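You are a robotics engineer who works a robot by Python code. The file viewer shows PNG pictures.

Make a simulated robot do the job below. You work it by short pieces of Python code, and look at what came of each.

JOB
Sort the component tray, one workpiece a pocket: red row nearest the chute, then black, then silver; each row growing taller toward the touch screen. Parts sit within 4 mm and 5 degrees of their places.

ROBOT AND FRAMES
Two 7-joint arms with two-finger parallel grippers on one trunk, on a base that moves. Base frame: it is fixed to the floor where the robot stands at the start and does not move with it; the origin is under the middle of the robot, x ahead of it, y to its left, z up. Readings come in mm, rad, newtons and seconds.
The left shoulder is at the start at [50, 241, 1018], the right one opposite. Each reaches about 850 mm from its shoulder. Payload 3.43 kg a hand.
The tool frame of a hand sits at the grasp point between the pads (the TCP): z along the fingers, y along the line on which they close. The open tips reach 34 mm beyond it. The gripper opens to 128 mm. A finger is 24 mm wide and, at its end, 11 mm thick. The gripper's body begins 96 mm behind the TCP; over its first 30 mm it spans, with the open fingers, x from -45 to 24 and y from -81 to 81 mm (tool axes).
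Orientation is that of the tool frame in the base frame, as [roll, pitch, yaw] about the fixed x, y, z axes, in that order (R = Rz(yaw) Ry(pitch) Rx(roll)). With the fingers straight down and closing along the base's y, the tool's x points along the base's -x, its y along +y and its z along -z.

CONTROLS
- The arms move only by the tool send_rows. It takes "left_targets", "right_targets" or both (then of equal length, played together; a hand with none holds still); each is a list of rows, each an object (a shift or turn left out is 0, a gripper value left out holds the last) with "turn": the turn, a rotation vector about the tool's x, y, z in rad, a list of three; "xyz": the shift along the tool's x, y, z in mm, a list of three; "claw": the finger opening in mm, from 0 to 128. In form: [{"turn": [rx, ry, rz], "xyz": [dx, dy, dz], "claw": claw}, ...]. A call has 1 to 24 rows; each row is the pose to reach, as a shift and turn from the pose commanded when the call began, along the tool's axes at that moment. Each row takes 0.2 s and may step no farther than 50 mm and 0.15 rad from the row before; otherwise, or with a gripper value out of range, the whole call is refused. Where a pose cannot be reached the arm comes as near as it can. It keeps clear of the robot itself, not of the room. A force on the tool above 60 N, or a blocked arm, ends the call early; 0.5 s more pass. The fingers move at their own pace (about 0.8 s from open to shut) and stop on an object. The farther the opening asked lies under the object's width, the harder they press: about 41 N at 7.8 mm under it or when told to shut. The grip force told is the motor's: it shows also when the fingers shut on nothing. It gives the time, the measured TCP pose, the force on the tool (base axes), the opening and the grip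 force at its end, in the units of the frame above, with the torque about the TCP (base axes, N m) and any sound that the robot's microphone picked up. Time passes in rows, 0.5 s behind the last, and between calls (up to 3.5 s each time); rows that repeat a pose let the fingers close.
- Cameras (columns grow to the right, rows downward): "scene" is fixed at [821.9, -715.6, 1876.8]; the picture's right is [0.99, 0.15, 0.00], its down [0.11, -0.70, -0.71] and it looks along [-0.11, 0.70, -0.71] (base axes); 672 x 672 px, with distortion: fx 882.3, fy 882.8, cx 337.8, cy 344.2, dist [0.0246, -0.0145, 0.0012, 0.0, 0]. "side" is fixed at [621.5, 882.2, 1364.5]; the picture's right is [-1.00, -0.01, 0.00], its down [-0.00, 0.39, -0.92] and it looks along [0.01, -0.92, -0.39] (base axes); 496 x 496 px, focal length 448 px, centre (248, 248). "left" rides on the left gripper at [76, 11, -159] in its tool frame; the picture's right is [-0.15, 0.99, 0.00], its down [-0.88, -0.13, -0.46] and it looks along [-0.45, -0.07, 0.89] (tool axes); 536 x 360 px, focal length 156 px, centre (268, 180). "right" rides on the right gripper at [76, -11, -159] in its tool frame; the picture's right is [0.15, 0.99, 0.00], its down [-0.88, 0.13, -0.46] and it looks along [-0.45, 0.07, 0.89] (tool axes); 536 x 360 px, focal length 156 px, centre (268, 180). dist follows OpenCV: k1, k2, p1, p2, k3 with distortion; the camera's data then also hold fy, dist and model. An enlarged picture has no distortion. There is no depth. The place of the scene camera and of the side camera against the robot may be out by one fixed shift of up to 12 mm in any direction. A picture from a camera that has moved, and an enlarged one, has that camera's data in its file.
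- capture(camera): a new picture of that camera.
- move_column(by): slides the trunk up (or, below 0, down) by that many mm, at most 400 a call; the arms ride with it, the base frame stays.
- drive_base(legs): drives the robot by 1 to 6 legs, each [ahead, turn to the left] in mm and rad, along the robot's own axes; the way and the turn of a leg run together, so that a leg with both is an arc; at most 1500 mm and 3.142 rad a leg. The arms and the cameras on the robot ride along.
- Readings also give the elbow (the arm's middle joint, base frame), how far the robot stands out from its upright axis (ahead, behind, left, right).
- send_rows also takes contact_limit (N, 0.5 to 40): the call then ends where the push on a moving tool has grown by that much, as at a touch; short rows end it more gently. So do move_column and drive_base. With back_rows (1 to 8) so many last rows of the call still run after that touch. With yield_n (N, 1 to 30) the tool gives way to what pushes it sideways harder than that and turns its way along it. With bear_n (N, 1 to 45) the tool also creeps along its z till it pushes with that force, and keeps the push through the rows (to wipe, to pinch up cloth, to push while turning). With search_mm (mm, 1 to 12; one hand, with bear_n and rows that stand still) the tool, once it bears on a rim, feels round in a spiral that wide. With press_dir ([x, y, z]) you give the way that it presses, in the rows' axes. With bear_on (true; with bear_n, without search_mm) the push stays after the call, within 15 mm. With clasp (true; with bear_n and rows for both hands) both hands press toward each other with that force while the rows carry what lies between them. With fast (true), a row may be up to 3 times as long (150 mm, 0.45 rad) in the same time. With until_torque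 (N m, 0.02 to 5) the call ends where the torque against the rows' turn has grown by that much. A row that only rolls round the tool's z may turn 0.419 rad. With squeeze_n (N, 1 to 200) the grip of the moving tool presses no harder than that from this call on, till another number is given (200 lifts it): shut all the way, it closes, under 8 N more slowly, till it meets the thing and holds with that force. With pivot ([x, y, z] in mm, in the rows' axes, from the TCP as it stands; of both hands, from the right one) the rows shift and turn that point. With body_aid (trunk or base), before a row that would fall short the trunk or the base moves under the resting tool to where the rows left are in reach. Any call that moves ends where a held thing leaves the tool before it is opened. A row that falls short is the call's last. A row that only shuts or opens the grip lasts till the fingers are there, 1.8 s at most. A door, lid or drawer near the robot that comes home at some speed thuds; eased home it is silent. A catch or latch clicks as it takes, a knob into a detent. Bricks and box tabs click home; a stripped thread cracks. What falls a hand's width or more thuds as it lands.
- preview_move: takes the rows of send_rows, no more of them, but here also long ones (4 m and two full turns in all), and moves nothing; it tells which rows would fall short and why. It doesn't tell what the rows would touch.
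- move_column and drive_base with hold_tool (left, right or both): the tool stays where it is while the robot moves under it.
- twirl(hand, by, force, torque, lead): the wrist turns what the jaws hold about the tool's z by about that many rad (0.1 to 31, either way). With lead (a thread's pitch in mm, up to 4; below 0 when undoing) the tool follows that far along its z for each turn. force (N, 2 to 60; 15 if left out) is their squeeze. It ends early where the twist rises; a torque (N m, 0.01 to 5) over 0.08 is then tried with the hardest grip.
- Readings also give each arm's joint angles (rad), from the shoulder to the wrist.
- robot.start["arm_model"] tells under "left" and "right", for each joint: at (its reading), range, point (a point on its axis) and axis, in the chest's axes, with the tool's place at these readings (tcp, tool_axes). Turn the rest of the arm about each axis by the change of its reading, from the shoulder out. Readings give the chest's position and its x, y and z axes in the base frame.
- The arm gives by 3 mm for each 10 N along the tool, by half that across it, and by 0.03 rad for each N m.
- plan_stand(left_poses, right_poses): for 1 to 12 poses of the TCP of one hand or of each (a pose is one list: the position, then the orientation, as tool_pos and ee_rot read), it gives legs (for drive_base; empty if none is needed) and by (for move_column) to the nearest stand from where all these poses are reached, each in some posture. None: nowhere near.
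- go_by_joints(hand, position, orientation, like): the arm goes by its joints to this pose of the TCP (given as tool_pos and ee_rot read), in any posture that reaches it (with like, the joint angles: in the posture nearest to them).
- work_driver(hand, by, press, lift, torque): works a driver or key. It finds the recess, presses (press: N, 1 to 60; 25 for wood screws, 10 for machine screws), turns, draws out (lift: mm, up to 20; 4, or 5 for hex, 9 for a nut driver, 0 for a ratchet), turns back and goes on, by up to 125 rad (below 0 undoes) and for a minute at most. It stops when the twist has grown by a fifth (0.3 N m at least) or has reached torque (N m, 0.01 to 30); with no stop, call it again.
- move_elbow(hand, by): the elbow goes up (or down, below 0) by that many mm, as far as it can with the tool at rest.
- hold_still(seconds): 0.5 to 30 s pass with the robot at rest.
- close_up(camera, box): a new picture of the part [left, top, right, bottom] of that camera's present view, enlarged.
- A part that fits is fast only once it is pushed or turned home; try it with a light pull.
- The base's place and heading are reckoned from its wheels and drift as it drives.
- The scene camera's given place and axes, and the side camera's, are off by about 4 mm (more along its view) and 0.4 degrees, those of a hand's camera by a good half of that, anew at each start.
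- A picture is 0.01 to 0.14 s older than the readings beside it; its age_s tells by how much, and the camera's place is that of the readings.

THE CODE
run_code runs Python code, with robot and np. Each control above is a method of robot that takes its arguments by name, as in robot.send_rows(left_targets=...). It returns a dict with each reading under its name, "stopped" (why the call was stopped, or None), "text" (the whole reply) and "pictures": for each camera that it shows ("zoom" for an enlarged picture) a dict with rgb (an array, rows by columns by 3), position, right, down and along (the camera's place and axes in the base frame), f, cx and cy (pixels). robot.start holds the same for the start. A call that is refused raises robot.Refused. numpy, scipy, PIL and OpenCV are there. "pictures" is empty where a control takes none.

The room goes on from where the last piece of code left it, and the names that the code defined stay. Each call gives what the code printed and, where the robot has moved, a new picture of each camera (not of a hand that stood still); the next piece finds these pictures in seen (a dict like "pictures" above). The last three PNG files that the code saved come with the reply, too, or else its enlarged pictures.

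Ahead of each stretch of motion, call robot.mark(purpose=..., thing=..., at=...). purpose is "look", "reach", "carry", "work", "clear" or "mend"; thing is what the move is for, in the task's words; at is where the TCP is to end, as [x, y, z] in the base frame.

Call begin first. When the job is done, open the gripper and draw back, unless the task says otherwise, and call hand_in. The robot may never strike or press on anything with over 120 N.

Request:
begin()

```text
The code runs in /workdir/runs/start0.
clock: 0.0
left_tool_pos: [312.1, 204.3, 1152.3]
left_ee_rot: [-3.141, 0.0, -3.14]
left_contact_force: [0.0, 1.0, 1.2]
left_torque: [-0.01, -0.02, -0.01]
left_width: 128.0
left_gripper_force: 0.1
left_joint angles: [2.712, 0.682, -1.836, 1.597, -0.656, 2.011, -2.133]
left_elbow: [159.5, 421.4, 1246.7]
right_tool_pos: [428.3, -101.6, 1065.5]
right_ee_rot: [3.141, -0.001, -3.141]
right_contact_force: [0.2, 0.3, 0.2]
right_torque: [0.02, 0.0, 0.02]
right_width: 128.2
right_gripper_force: 0.0
right_joint angles: [2.08, 0.386, -1.372, 1.398, -1.131, 2.011, -1.981]
right_elbow: [301.6, -341.7, 1163.3]
trunk travel left (down, up): [-189.0, 212.0]
robot x, y, heading: [0.9, -0.7, 0.004]
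stands out: [474.0, 280.0, 491.0, 407.0]
chest position: [0.1, 0.9, 1017.7]
chest axes: [[1.0, 0.0, 0.0], [0.0, 1.0, 0.0], [0.0, 0.0, 1.0]]
at 0 s; pictures: scene, right, left, side
```

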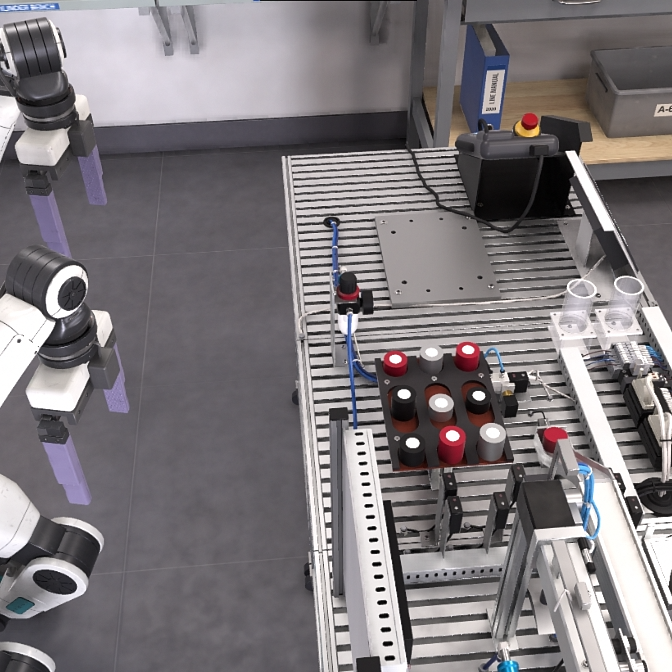

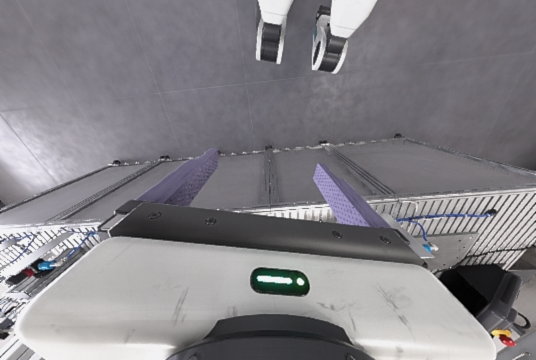

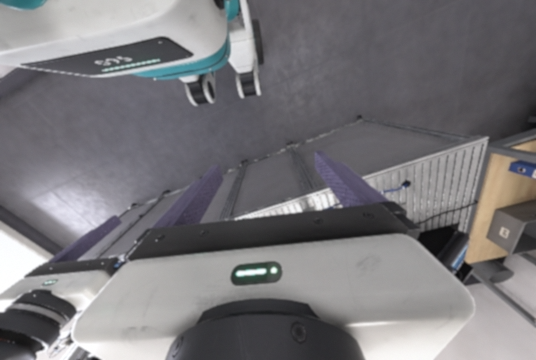

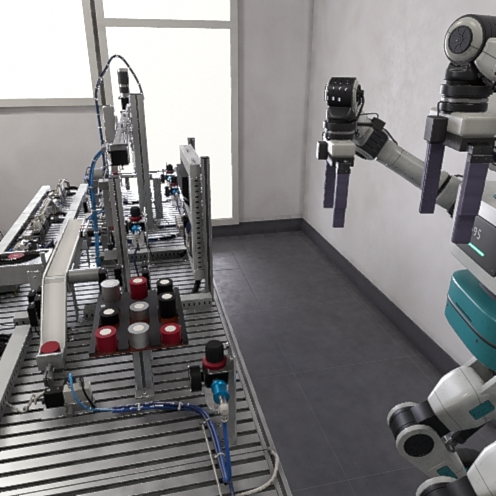

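```python
import numpy as np, cv2
from PIL import Image
print(robot.start.keys())
print(robot.start['arm_model'])
for k,v in robot.start['pictures'].items():
    print(k,{a:b for a,b in v.items() if a!='rgb'})
z1=robot.close_up(camera='scene',box=[365,325,525,485])
z2=robot.close_up(camera='side',box=[80,255,200,375])
for z in (z1,z2):
    print(z['text'])
    p=z['pictures']['zoom']; print({a:b for a,b in p.items() if a!='rgb'},p['rgb'].shape)
```

```text
dict_keys(['stopped', 'text', 'clock', 'left_tool_pos', 'left_ee_rot', 'left_contact_force', 'left_torque', 'left_width', 'left_gripper_force', 'left_joint angles', 'left_elbow', 'right_tool_pos', 'right_ee_rot', 'right_contact_force', 'right_torque', 'right_width', 'right_gripper_force', 'right_joint angles', 'right_elbow', 'trunk travel left (down, up)', 'robot x, y, heading', 'stands out', 'chest position', 'chest axes', 'pictures', 'arm_model'])
{'left': {'at': [2.71154, 0.6819, -1.83574, 1.59663, -0.65642, 2.00992, -2.13367], 'range': [[-1.15192, 2.96706], [-0.40143, 2.56563], [-2.56563, 2.56563], [0.03491, 2.51327], [-2.86234, 2.86234], [-2.00713, 2.00713], [-3.00197, 3.00197]], 'point': [[50.0, 176.8, 0.0], [50.0, 241.2, 0.0], [80.1, 299.8, 65.6], [160.2, 421.5, 227.6], [213.3, 360.3, 282.8], [311.8, 204.1, 369.6], [311.8, 204.1, 314.6]], 'axis': [[0.0, -1.0, 0.0], [-0.909, 0.0, 0.4169], [-0.3237, -0.6302, -0.7057], [0.8085, 0.2033, -0.5523], [-0.483, 0.7654, -0.4253], [0.8457, 0.5337, 0.0], [-0.0001, 0.0001, 1.0]], 'slides': [False, False, False, False, False, False, False], 'tcp': [311.8, 204.1, 133.6], 'tool_axes': [[-1.0, -0.0001, -0.0001], [-0.0001, 1.0, -0.0001], [0.0001, -0.0001, -1.0]]}, 'right': {'at': [2.08043, 0.38642, -1.37148, 1.39871, -1.13167, 2.00992, -1.98095], 'range': [[-1.15192, 2.96706], [-0.40143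, 2.56563], [-2.56563, 2.56563], [0.03491, 2.51327], [-2.86234, 2.86234], [-2.00713, 2.00713], [-3.00197, 3.00197]], 'point': [[50.0, -176.7, 0.0], [50.0, -241.1, 0.0], [125.2, -276.2, 42.0], [305.2, -339.8, 147.1], [355.0, -270.7, 195.7], [428.6, -101.3, 282.4], [428.6, -101.3, 227.4]], 'axis': [[0.0, -1.0, 0.0], [0.4878, 0.0, -0.8729], [0.8086, -0.3768, 0.4519], [-0.5433, -0.1834, 0.8193], [0.3609, 0.83, 0.4252], [-0.9171, 0.3988, 0.0001], [-0.0001, 0.0, -1.0]], 'slides': [False, False, False, False, False, False, False], 'tcp': [428.6, -101.3, 46.4], 'tool_axes': [[-1.0, 0.0001, 0.0001], [0.0001, 1.0, 0.0], [-0.0001, 0.0, -1.0]]}}
scene {'position': array([ 821.9, -715.6, 1876.8]), 'right': array([0.9887, 0.1501, 0.    ]), 'down': array([ 0.106 , -0.6978, -0.7084]), 'along': array([-0.1064,  0.7004, -0.7058]), 'f': 882.3, 'cx': 337.8, 'cy': 344.2, 'fy': 882.8, 'dist': array([ 0.0246, -0.0145,  0.0012,  0.    ,  0.    ]), 'model': 'radial', 'age_s': 0.083}
right {'position': array([ 353.2, -111.7, 1223.8]), 'right': array([-1.477e-01,  9.890e-01, -3.000e-04]), 'down': array([0.8804, 0.1317, 0.4556]), 'along': array([ 0.4507,  0.067 , -0.8901]), 'f': 155.7, 'cx': 268.0, 'cy': 180.0, 'age_s': 0.092}
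left {'position': array([ 235.5,  215.8, 1310.5]), 'right': array([ 0.1462,  0.9892, -0.001 ]), 'down': array([ 0.8804, -0.1297,  0.4561]), 'along': array([ 0.4511, -0.0676, -0.8899]), 'f': 155.7, 'cx': 268.0, 'cy': 180.0, 'age_s': 0.086}
side {'position': array([ 621.5,  882.2, 1364.5]), 'right': array([-0.9999, -0.0103,  0.    ]), 'down': array([-0.004 ,  0.3861, -0.9224]), 'along': array([ 0.0095, -0.9224, -0.3862]), 'f': 448.2, 'cx': 248.0, 'cy': 248.0, 'age_s': 0.094}
4.20 times; it has an f, cx and cy of its own
{'position': array([ 821.9, -715.6, 1876.8]), 'right': array([0.9887, 0.1501, 0.    ]), 'down': array([ 0.106 , -0.6978, -0.7084]), 'along': array([-0.1064,  0.7004, -0.7058]), 'f': 3708.9, 'cx': -114.2, 'cy': 80.8, 'age_s': 0.083} (672, 672, 3)
4.13 times; it has an f, cx and cy of its own
{'position': array([ 621.5,  882.2, 1364.5]), 'right': array([-0.9999, -0.0103,  0.    ]), 'down': array([-0.004 ,  0.3861, -0.9224]), 'along': array([ 0.0095, -0.9224, -0.3862]), 'f': 1852.7, 'cx': 694.4, 'cy': -28.9, 'age_s': 0.094} (496, 496, 3)
at 0 s; pictures: 002_zoom.png, 003_zoom.png
```

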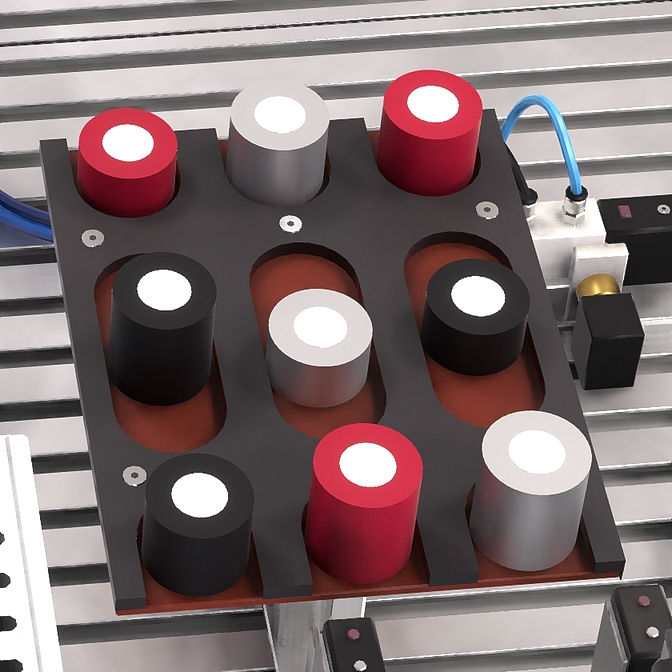

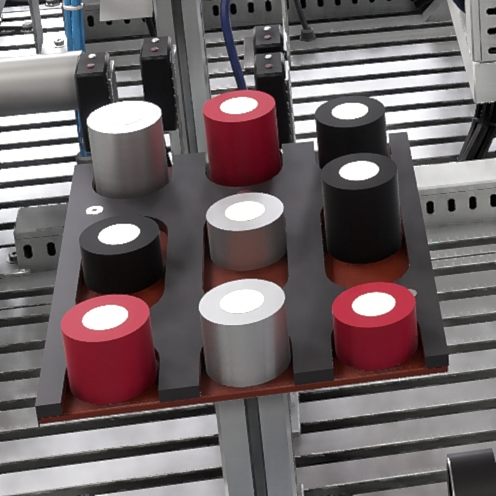

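```python
Z={}
Z['scene_tray']=z1['pictures']['zoom'];Z['side_tray']=z2['pictures']['zoom']
a=robot.close_up(camera='scene',box=[400,70,672,342])
b=robot.close_up(camera='scene',box=[400,380,672,652])
c=robot.close_up(camera='side',box=[0,180,270,450])
Z['a']=a['pictures']['zoom'];Z['b']=b['pictures']['zoom'];Z['c']=c['pictures']['zoom']
```

```text
at 0 s; pictures: 004_zoom.png, 005_zoom.png, 006_zoom.png
```

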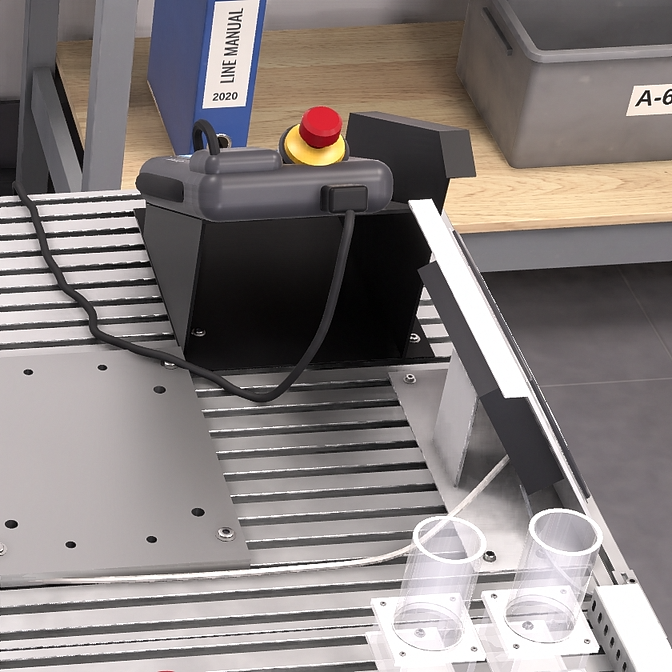

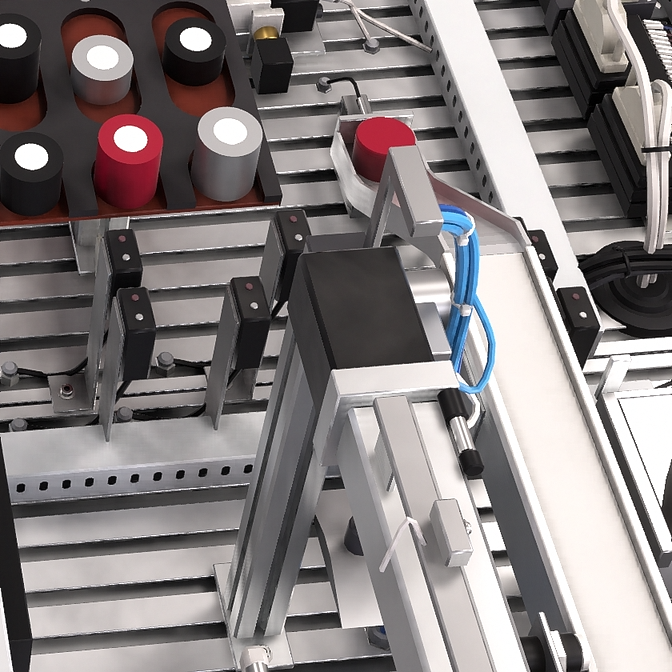

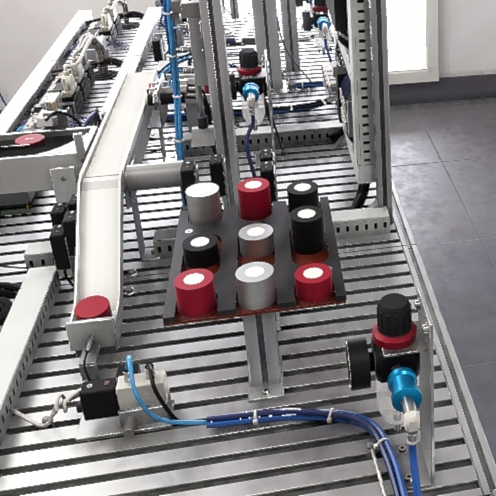

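```python
a=robot.close_up(camera='scene',box=[530,130,672,300])
b=robot.close_up(camera='scene',box=[280,400,552,672])
c=robot.close_up(camera='side',box=[90,130,260,300])
```

```text
at 0 s; pictures: 007_zoom.png, 008_zoom.png, 009_zoom.png
```

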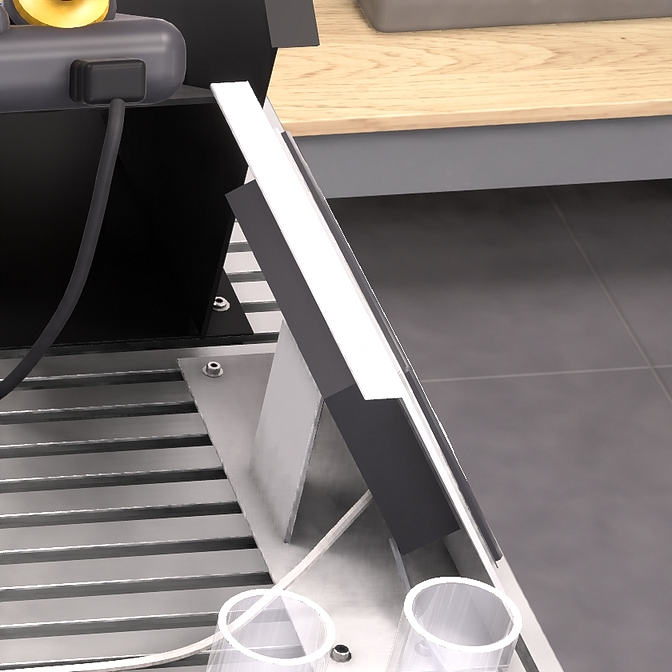

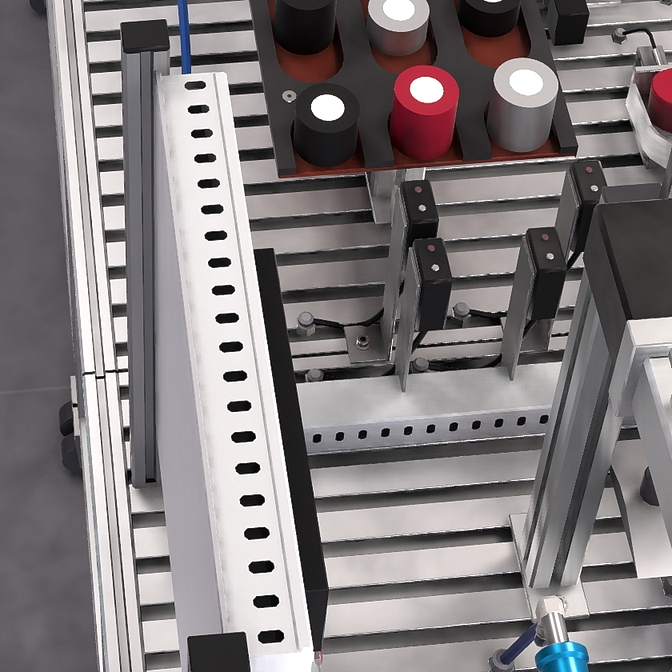

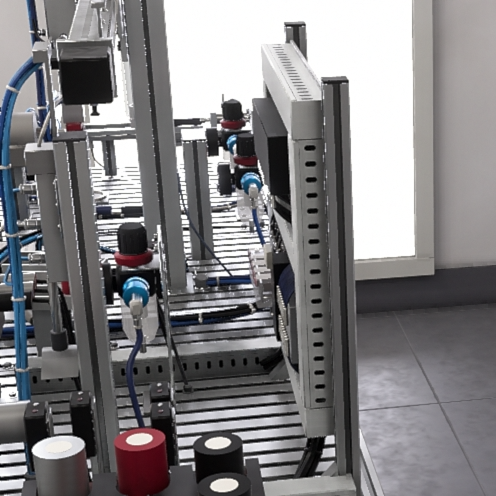

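```python
def ray(c,uv):
    u,v=uv
    if 'dist' in c and c.get('dist') is not None:
        K=np.array([[c['f'],0,c['cx']],[0,c.get('fy',c['f']),c['cy']],[0,0,1]])
        x,y=cv2.undistortPoints(np.array([[[u,v]]],float),K,np.array(c['dist']))[0,0]
    else:
        x=(u-c['cx'])/c['f'];y=(v-c['cy'])/c['f']
    d=np.array(c['along'])+x*np.array(c['right'])+y*np.array(c['down'])
    return np.array(c['position'],float),d/np.linalg.norm(d)
def tri(*rays):
    A=np.zeros((3,3));b=np.zeros(3)
    for p,d in rays:
        M=np.eye(3)-np.outer(d,d);A+=M;b+=M@p
    X=np.linalg.solve(A,b)
    return X,[np.linalg.norm(np.cross(X-p,d)) for p,d in rays]
def onz(c,uv,z):
    p,d=ray(c,uv);return p+d*(z-p[2])/d[2]
def proj(c,X):
    X=np.asarray(X,float)-c['position']
    z=X@c['along'];x=X@c['right']/z;y=X@c['down']/z
    if 'dist' in c and c.get('dist') is not None:
        k1,k2,p1,p2,k3=c['dist'];r2=x*x+y*y;s=1+k1*r2+k2*r2*r2
        x,y=x*s+2*p1*x*y+p2*(r2+2*x*x),y*s+p1*(r2+2*y*y)+2*p2*x*y
    return np.stack([c['cx']+c['f']*x,c['cy']+c.get('fy',c['f'])*y],-1)
S=Z['scene_tray'];D=Z['side_tray']
# key (i along x:0 near robot, j along y: 0 = -y)
sc={(0,2):(128,143),(1,2):(280,114),(2,2):(433,104),(0,1):(164,290),(1,1):(320,327),(2,1):(478,295),(0,0):(200,495),(1,0):(368,464),(2,0):(537,452)}
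sd={(0,2):(376,303),(1,2):(242,301),(2,2):(106,317),(0,1):(360,171),(1,1):(245,211),(2,1):(119,234),(0,0):(350,111),(1,0):(239,105),(2,0):(125,116)}
def dot(c,uv,r=36,th=245):
    im=c['rgb'].min(2)
    m=(im>th).astype(np.uint8)
    m=cv2.morphologyEx(m,cv2.MORPH_CLOSE,np.ones((3,3),np.uint8))
    n,l,st,ce=cv2.connectedComponentsWithStats(m)
    k=l[int(uv[1]),int(uv[0])]
    return ce[k]+0.5,st[k]
tops={}
for k in sorted(sc):
    a,sa=dot(S,sc[k],th=240);b,sb=dot(D,sd[k],th=240)
    if k==(2,0): b=np.array(sd[k])+0.5
    X,e=tri(ray(S,a),ray(D,b))
    tops[k]=X
    print(k,a.round(1),sa[2:4],b.round(1),sb[2:4],X.round(1),np.round(e,1))
for n,a,b in [('x-y+',(40,140),(449,354)),('x+y+',(496,109),(37,405)),('x-y-',(113,599),(406,133)),('x+y-',(625,561),(76,163))]:
    X,e=tri(ray(S,a),ray(D,b));print(n,X.round(1),np.round(e,1))
```

```text
(0, 0) [199.9 495.2] [56 44] [349.9 111. ] [36 16] [806.9  44.9 936.3] [2.1 2.1]
(0, 1) [164.4 290.1] [53 40] [359.1 170.7] [40 19] [787.4 123.6 945.4] [1.9 1.9]
(0, 2) [128.1 142.9] [50 36] [373.8 304.2] [42 23] [767.2 208.1 927.3] [1.7 1.7]
(1, 0) [368.  464.9] [56 43] [239.  105.6] [36 17] [859.4  57.6 945.7] [2.1 2.1]
(1, 1) [320.6 327. ] [54 41] [244.8 211. ] [40 20] [840.9 130.5 927.7] [1.9 1.9]
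(1, 2) [280.1 114.6] [52 37] [241.9 301.3] [44 24] [819.8 220.9 936.8] [1.7 1.7]
(2, 0) [537.1 452.2] [58 44] [125.5 116.5] [74 32] [912.8  70.4 946.1] [2.5 2.5]
(2, 1) [478.3 296.1] [53 40] [119.  234.1] [42 20] [893.3 152.2 928. ] [2. 2.]
(2, 2) [433.1 104.1] [50 36] [105.2 317.6] [45 25] [873.4 233.9 937. ] [1.7 1.7]
x-y+ [734.4 220.8 910.9] [1.9 1.9]
x+y+ [897.  259.6 912.1] [2.4 2.4]
x-y- [783.3  19.2 910.3] [1.4 1.4]
x+y- [945.8  57.  912.7] [2.4 2.4]
at 0 s; pictures: none, as the robot has not moved
```

```python
a=robot.close_up(camera='scene',box=[280,400,552,672])['pictures']['zoom']
c=robot.close_up(camera='side',box=[90,130,260,300])['pictures']['zoom']
SC=robot.start['pictures']['scene'];SD=robot.start['pictures']['side']
print('post top',tri(ray(a,(145,34)),ray(c,(335,78))))
print('post2 top',tri(ray(a,(218,656)),ray(c,(295,23))))
print('duct corner',tri(ray(a,(227,72)),ray(c,(293,101))))
print('gantry end x-',tri(ray(Z['b'],(303,252)),ray(c,(109,57))))
print('gantry end x+',tri(ray(Z['b'],(397,248)),ray(c,(59,59))))
print('regulator',tri(ray(SC,(348,278)),ray(SD,(214,345))))
print('red in chute',tri(ray(SC,(556,434)),ray(SD,(50,346))))
print('hose hole?',[onz(SC,(332,222),z).round() for z in (770,790,810)])
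for z in (770,790,810):
    print(z,[onz(SC,p,z).round() for p in [(282,157),(300,400),(319,668)]],[onz(SD,p,z).round() for p in [(293,495),(240,350),(214,285)]])
d=robot.close_up(camera='scene',box=[270,140,520,390])['pictures']['zoom']
e=robot.close_up(camera='side',box=[296,0,496,260])['pictures']['zoom']
f=robot.close_up(camera='side',box=[140,310,326,496])['pictures']['zoom']
```

```text
post top (array([ 729.46155961, -113.1271    , 1166.95838865]), [np.float64(1.8036349891424153), np.float64(1.803634989142795)])
post2 top (array([ 794.68676043, -381.98687204, 1165.93453546]), [np.float64(2.1942848657563716), np.float64(2.1942848657566594)])
duct corner (array([ 763.95376937, -114.32868884, 1149.13592069]), [np.float64(3.2270516370753293), np.float64(3.2270516370752933)])
gantry end x- (array([ 919.61081311, -178.04843508, 1171.52352155]), [np.float64(3.1031191749134877), np.float64(3.103119174913478)])
gantry end x+ (array([ 957.09825351, -170.16865454, 1171.26108821]), [np.float64(2.432682966103044), np.float64(2.432682966103141)])
regulator (array([678.68428038, 326.04383022, 975.61557179]), [np.float64(1.1122647618303594), np.float64(1.1122647618304682)])
red in chute (array([1014.6176448 ,  159.13081088,  854.94473481]), [np.float64(2.3442915354640697), np.float64(2.344291535463952)])
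hose hole? [array([590., 734., 770.]), array([594., 708., 790.]), array([598., 682., 810.])]
770 [array([441., 955., 770.]), array([612., 243., 770.]), array([ 720., -208.,  770.])] [array([560., 410., 770.]), array([648.,  50., 770.]), array([ 731., -262.,  770.])]
790 [array([448., 925., 790.]), array([616., 225., 790.]), array([ 722., -217.,  790.])] [array([562., 426., 790.]), array([647.,  78., 790.]), array([ 727., -223.,  790.])]
810 [array([455., 895., 810.]), array([620., 208., 810.]), array([ 724., -226.,  810.])] [array([564., 442., 810.]), array([646., 106., 810.]), array([ 723., -185.,  810.])]
at 0 s; pictures: 012_zoom.png, 013_zoom.png, 014_zoom.png
```

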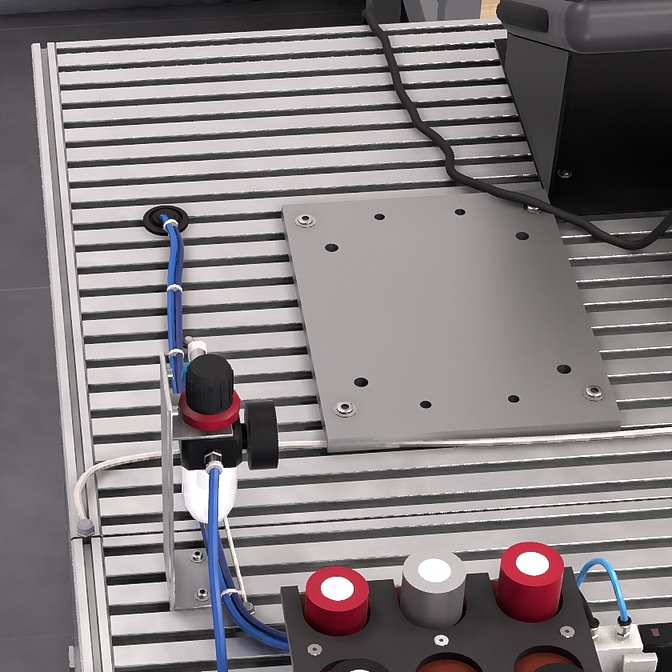

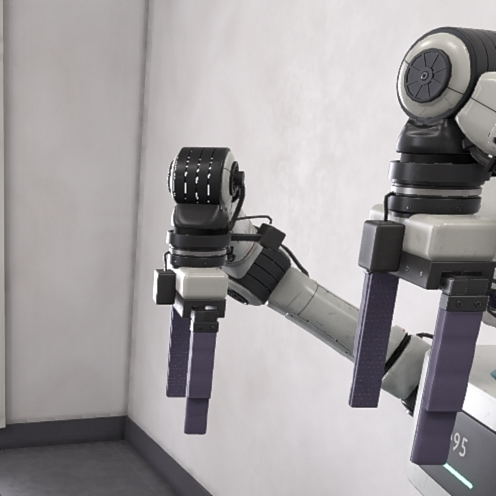

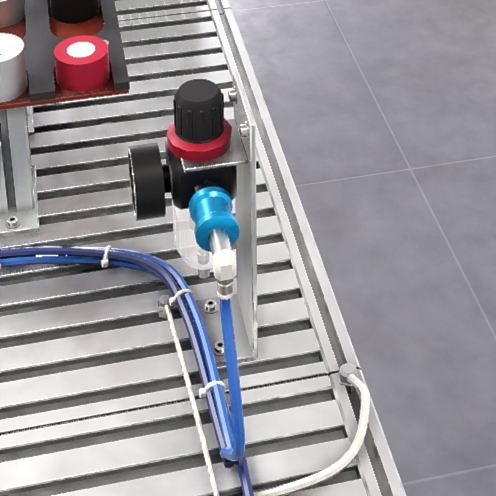

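```python
from scipy.spatial.transform import Rotation as Rot
TH=np.radians(13.55)
U=np.array([np.cos(TH),np.sin(TH),0]);V=np.array([-np.sin(TH),np.cos(TH),0]);W=np.array([0,0,1.])
C=np.mean([tops[k] for k in tops if k[1]!=1],0);C[2]=0
for k in sorted(tops): print(k,((tops[k]-C)@U).round(1),((tops[k]-C)@V).round(1),tops[k][2].round(1))
poses=[list(C+U*u+V*v+W*z)+[np.pi,0,-np.pi+TH] for u in(-54.5,54.5) for v in (-84,84) for z in (948,1010)]
r=robot.plan_stand(left_poses=poses,right_poses=poses);print(r['text'] if r else r)
r=robot.plan_stand(left_poses=poses);print(r['text'] if r else r)
Z['sR']=robot.close_up(camera='scene',box=[0,335,180,515])['pictures']['zoom']
Z['sL']=robot.close_up(camera='scene',box=[0,110,160,270])['pictures']['zoom']
Z['dRL']=robot.close_up(camera='side',box=[310,90,490,270])['pictures']['zoom']
```

```text
(0, 0) -54.2 -84.1 936.3
(0, 1) -54.7 -3.0 945.4
(0, 2) -54.5 83.9 927.3
(1, 0) -0.2 -84.0 945.7
(1, 1) -1.1 -8.7 927.7
(1, 2) -0.4 84.0 936.8
(2, 0) 54.7 -84.0 946.1
(2, 1) 54.9 0.1 928.0
(2, 2) 54.7 84.1 937.0
legs: None
by: None
legs: [[0.0, -0.38], [403.9, 0.0], [0.0, 0.38]]
by: 200.0
at 0 s; pictures: scene, side, 017_zoom.png, 018_zoom.png, 019_zoom.png
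```

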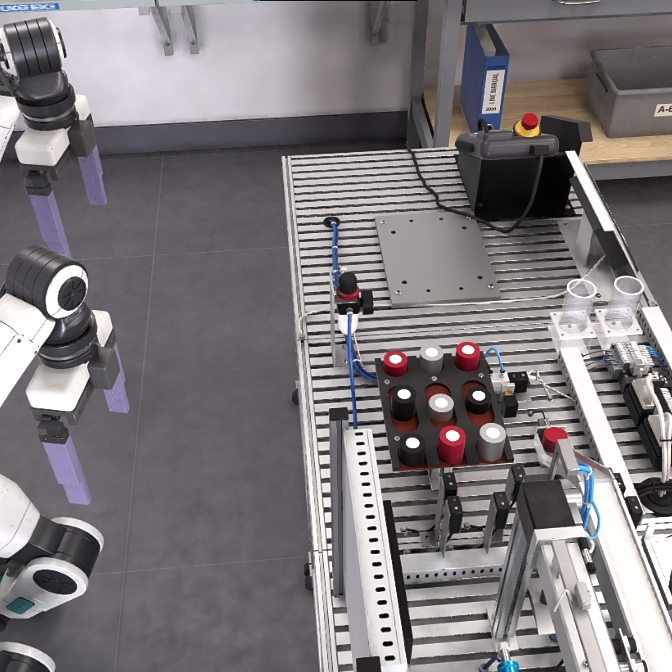

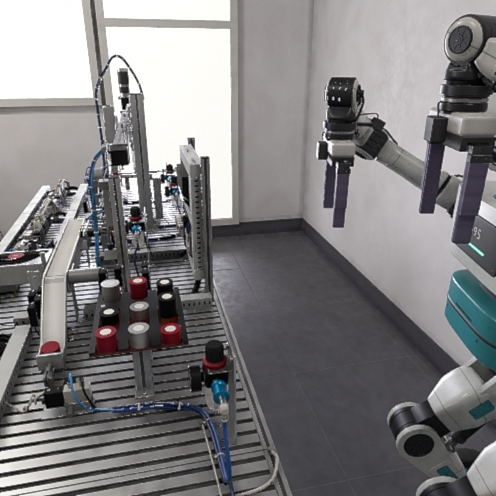

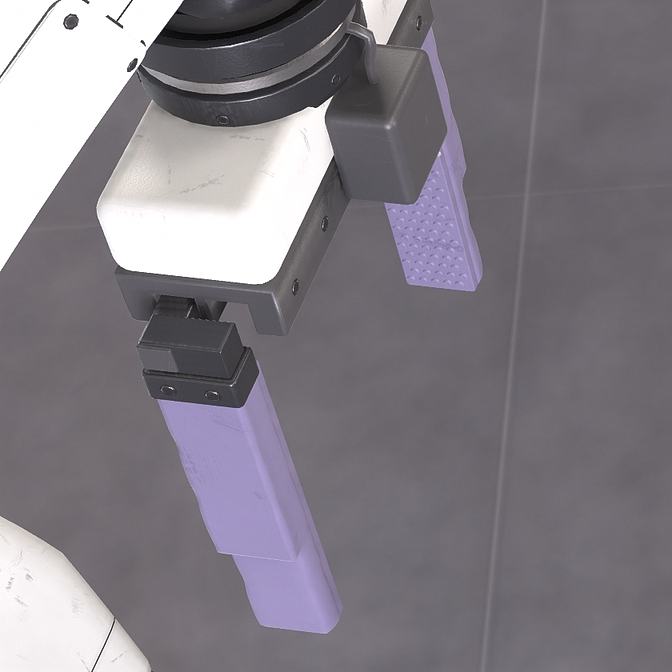

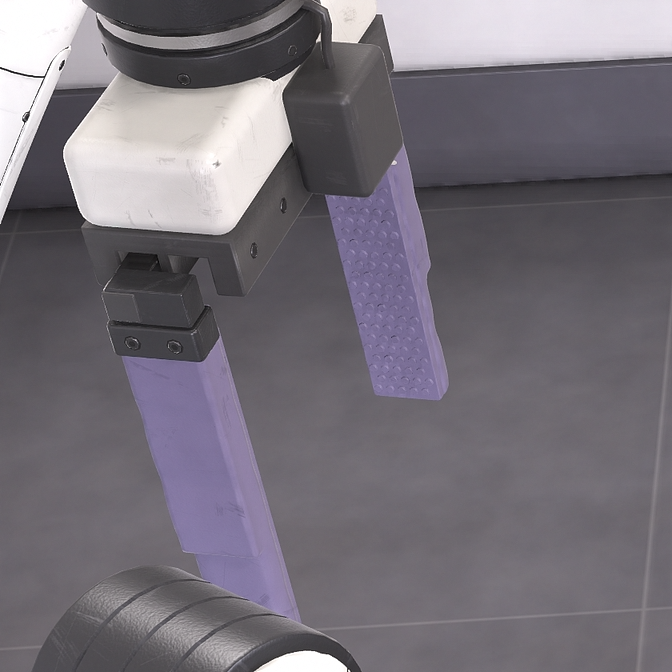

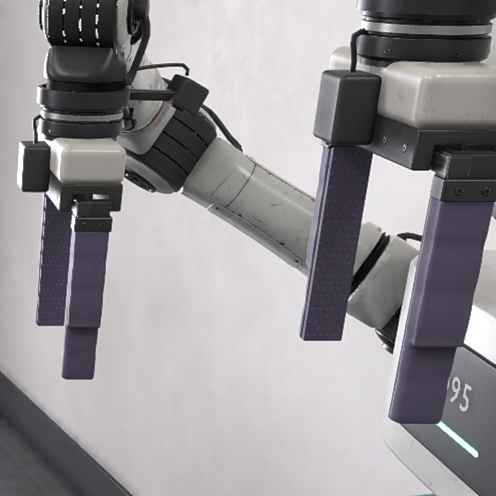

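```python
def T(u,v,z): return C+U*u+V*v+W*z
def toT(X): X=np.asarray(X,float);return np.stack([(X-C)@U,(X-C)@V,X[...,2]],-1)
def rect(c,z,ur=(-100,100),vr=(-120,120),s=4):
    us=np.arange(ur[0],ur[1],1/s)+.5/s;vs=np.arange(vr[1],vr[0],-1/s)-.5/s
    uu,vv=np.meshgrid(us,vs)
    P=C+uu[...,None]*U+vv[...,None]*V+(z+0.007*uu[...,None])*W
    p=proj(c,P).astype(np.float32)-0.5
    return cv2.remap(c['rgb'],p[...,0],p[...,1],cv2.INTER_CUBIC)
im=rect(S,911.5)
im=(255*(im/255.)**0.65).astype(np.uint8)
for u in range(-100,101,10): cv2.line(im,(int((u+100)*4),0),(int((u+100)*4),8 if u%50 else 16),(0,255,0),1)
for v in range(-120,121,10): cv2.line(im,(0,int((120-v)*4)),(8 if v%50 else 16,int((120-v)*4)),(0,255,0),1)
Image.fromarray(im).save('rect.png')
def Rof(rpy): return Rot.from_euler('xyz',rpy).as_matrix()
def tips(pos,rpy,w):
    R=Rof(rpy);out=[]
    for s in(-1,1):
        out.append([np.array(pos)+R@np.array([x,s*y,34]) for x,y in[(-12,w/2),(12,w/2),(12,w/2+11),(-12,w/2+11)]])
    return np.array(out)
def overlay(c,polys,col=(0,255,0),im=None,k=1):
    if im is None: im=cv2.resize(c['rgb'],None,fx=k,fy=k,interpolation=cv2.INTER_CUBIC)
    for P in polys:
        p=(proj(c,P)*k-0.5)*16
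        cv2.polylines(im,[p.round().astype(np.int32)],True,col,1,cv2.LINE_AA,4)
    return im
st=robot.start
tp=list(tips(st['right_tool_pos'],st['right_ee_rot'],128))+list(tips(st['left_tool_pos'],st['left_ee_rot'],128))
Image.fromarray(np.hstack([overlay(Z['sR'],tp),overlay(Z['sL'],tp)])).save('o1.png')
Image.fromarray(overlay(Z['dRL'],tp,k=2)).save('o2.png')
for n in ('sR','sL','dRL'): print(n,[proj(Z[n],t).round(1).tolist() for t in tp])
print(st['right_tool_pos'],st['right_ee_rot'])
r=robot.preview_move(right_targets=[{'xyz':[-50,0,200]}]);print(r)
```

```text
sR [[[308.9, 598.6], [234.8, 589.0], [221.7, 618.1], [296.3, 627.9]], [[442.4, 287.8], [374.0, 279.7], [384.9, 255.4], [452.9, 263.4]], [[249.9, -278.5], [186.2, -284.9], [174.6, -265.5], [238.7, -259.1]], [[370.0, -487.3], [310.5, -492.8], [320.4, -509.3], [379.5, -503.9]]]
sL [[[347.6, 1617.4], [264.3, 1606.6], [249.5, 1639.4], [333.4, 1650.3]], [[497.7, 1268.0], [420.7, 1258.8], [433.0, 1231.5], [509.5, 1240.5]], [[281.2, 631.2], [209.6, 624.1], [196.5, 645.8], [268.6, 653.0]], [[416.2, 396.5], [349.4, 390.3], [360.5, 371.8], [427.0, 377.8]]]
dRL [[[46.1, 326.3], [73.2, 326.3], [71.1, 322.6], [44.2, 322.5]], [[70.7, 375.5], [101.2, 375.6], [103.9, 380.4], [73.1, 380.3]], [[314.1, 342.8], [352.4, 342.9], [345.8, 337.5], [308.0, 337.4]], [[399.0, 419.1], [444.2, 419.2], [453.6, 427.1], [407.7, 426.9]]]
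[428.3, -101.6, 1065.5] [3.141, -0.001, -3.141]
{'stopped': None, 'text': 'every row is in reach', 'every row is in reach': '', 'pictures': {}}
at 0 s; pictures: scene, side, rect.png, o1.png, o2.png
```

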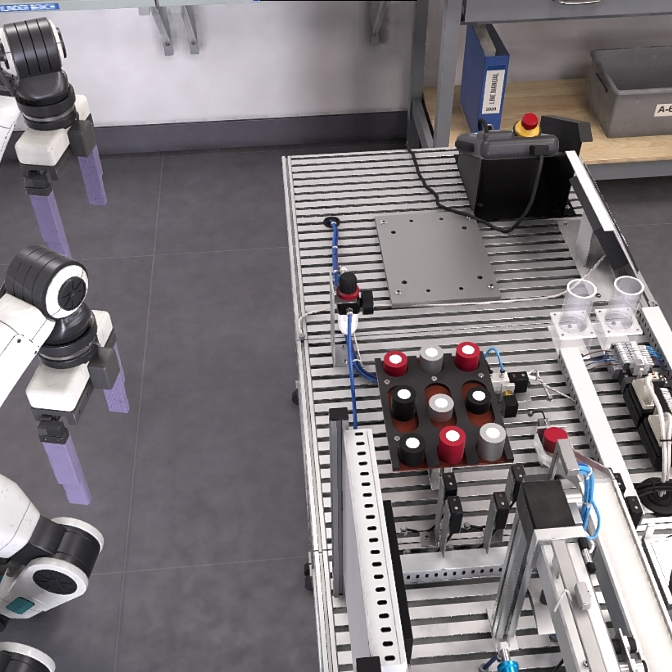

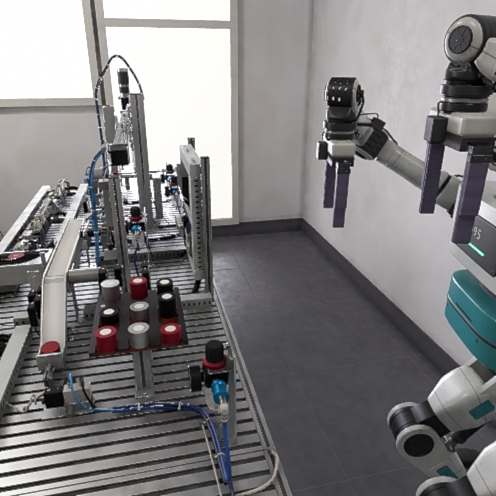

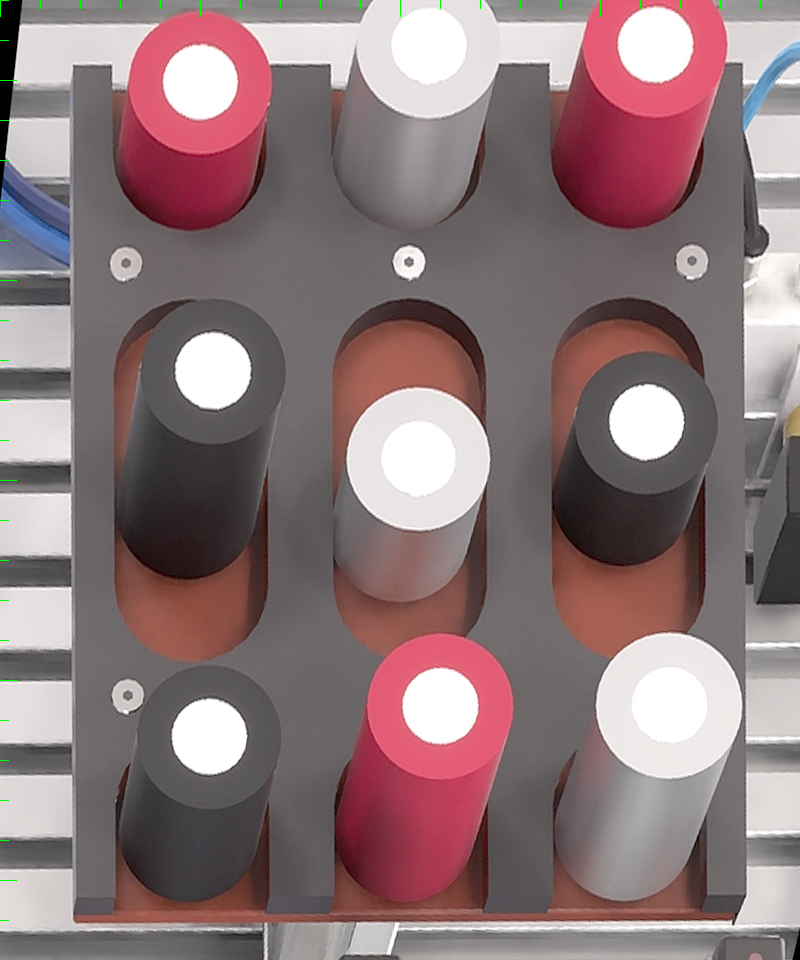

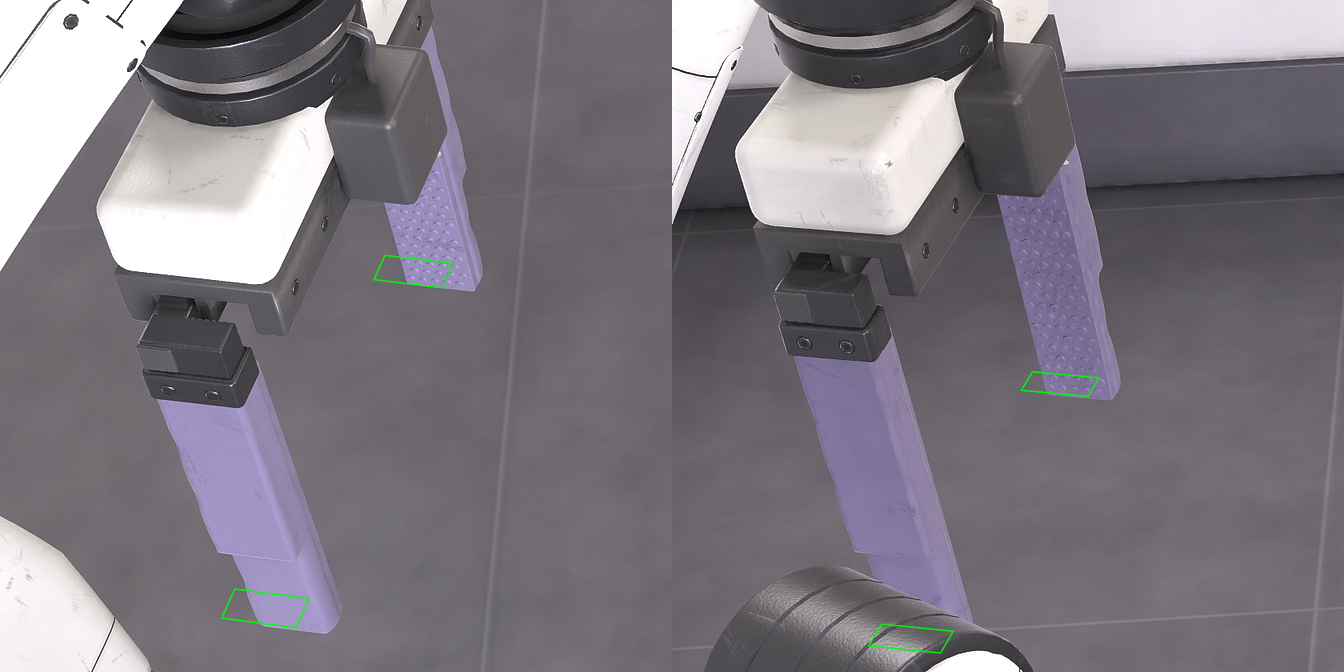

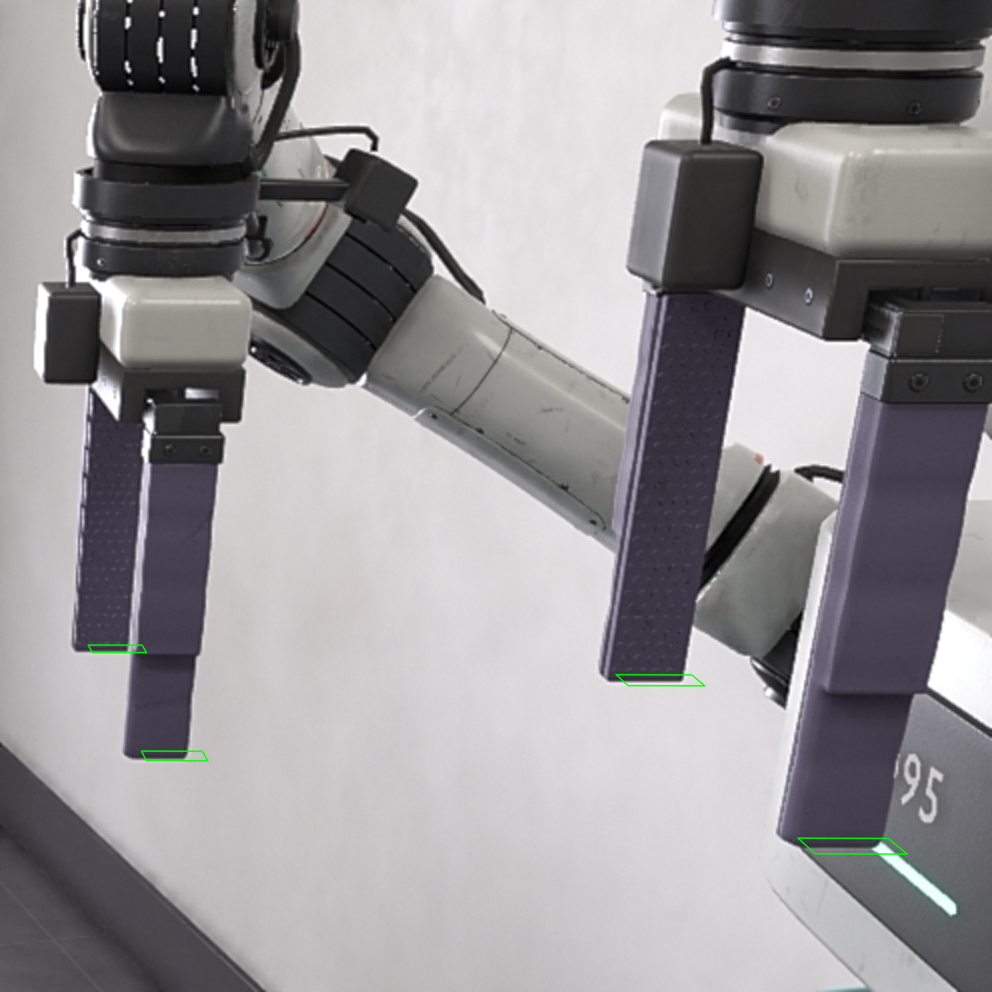

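```python
a=robot.close_up(camera='scene',box=[0,452,220,672])['pictures']['zoom']
b=robot.close_up(camera='side',box=[300,300,496,496])['pictures']['zoom']
c=robot.close_up(camera='right',box=[100,0,436,226])['pictures']['zoom']
```

```text
at 0 s; pictures: 023_zoom.png, 024_zoom.png, 025_zoom.png
```

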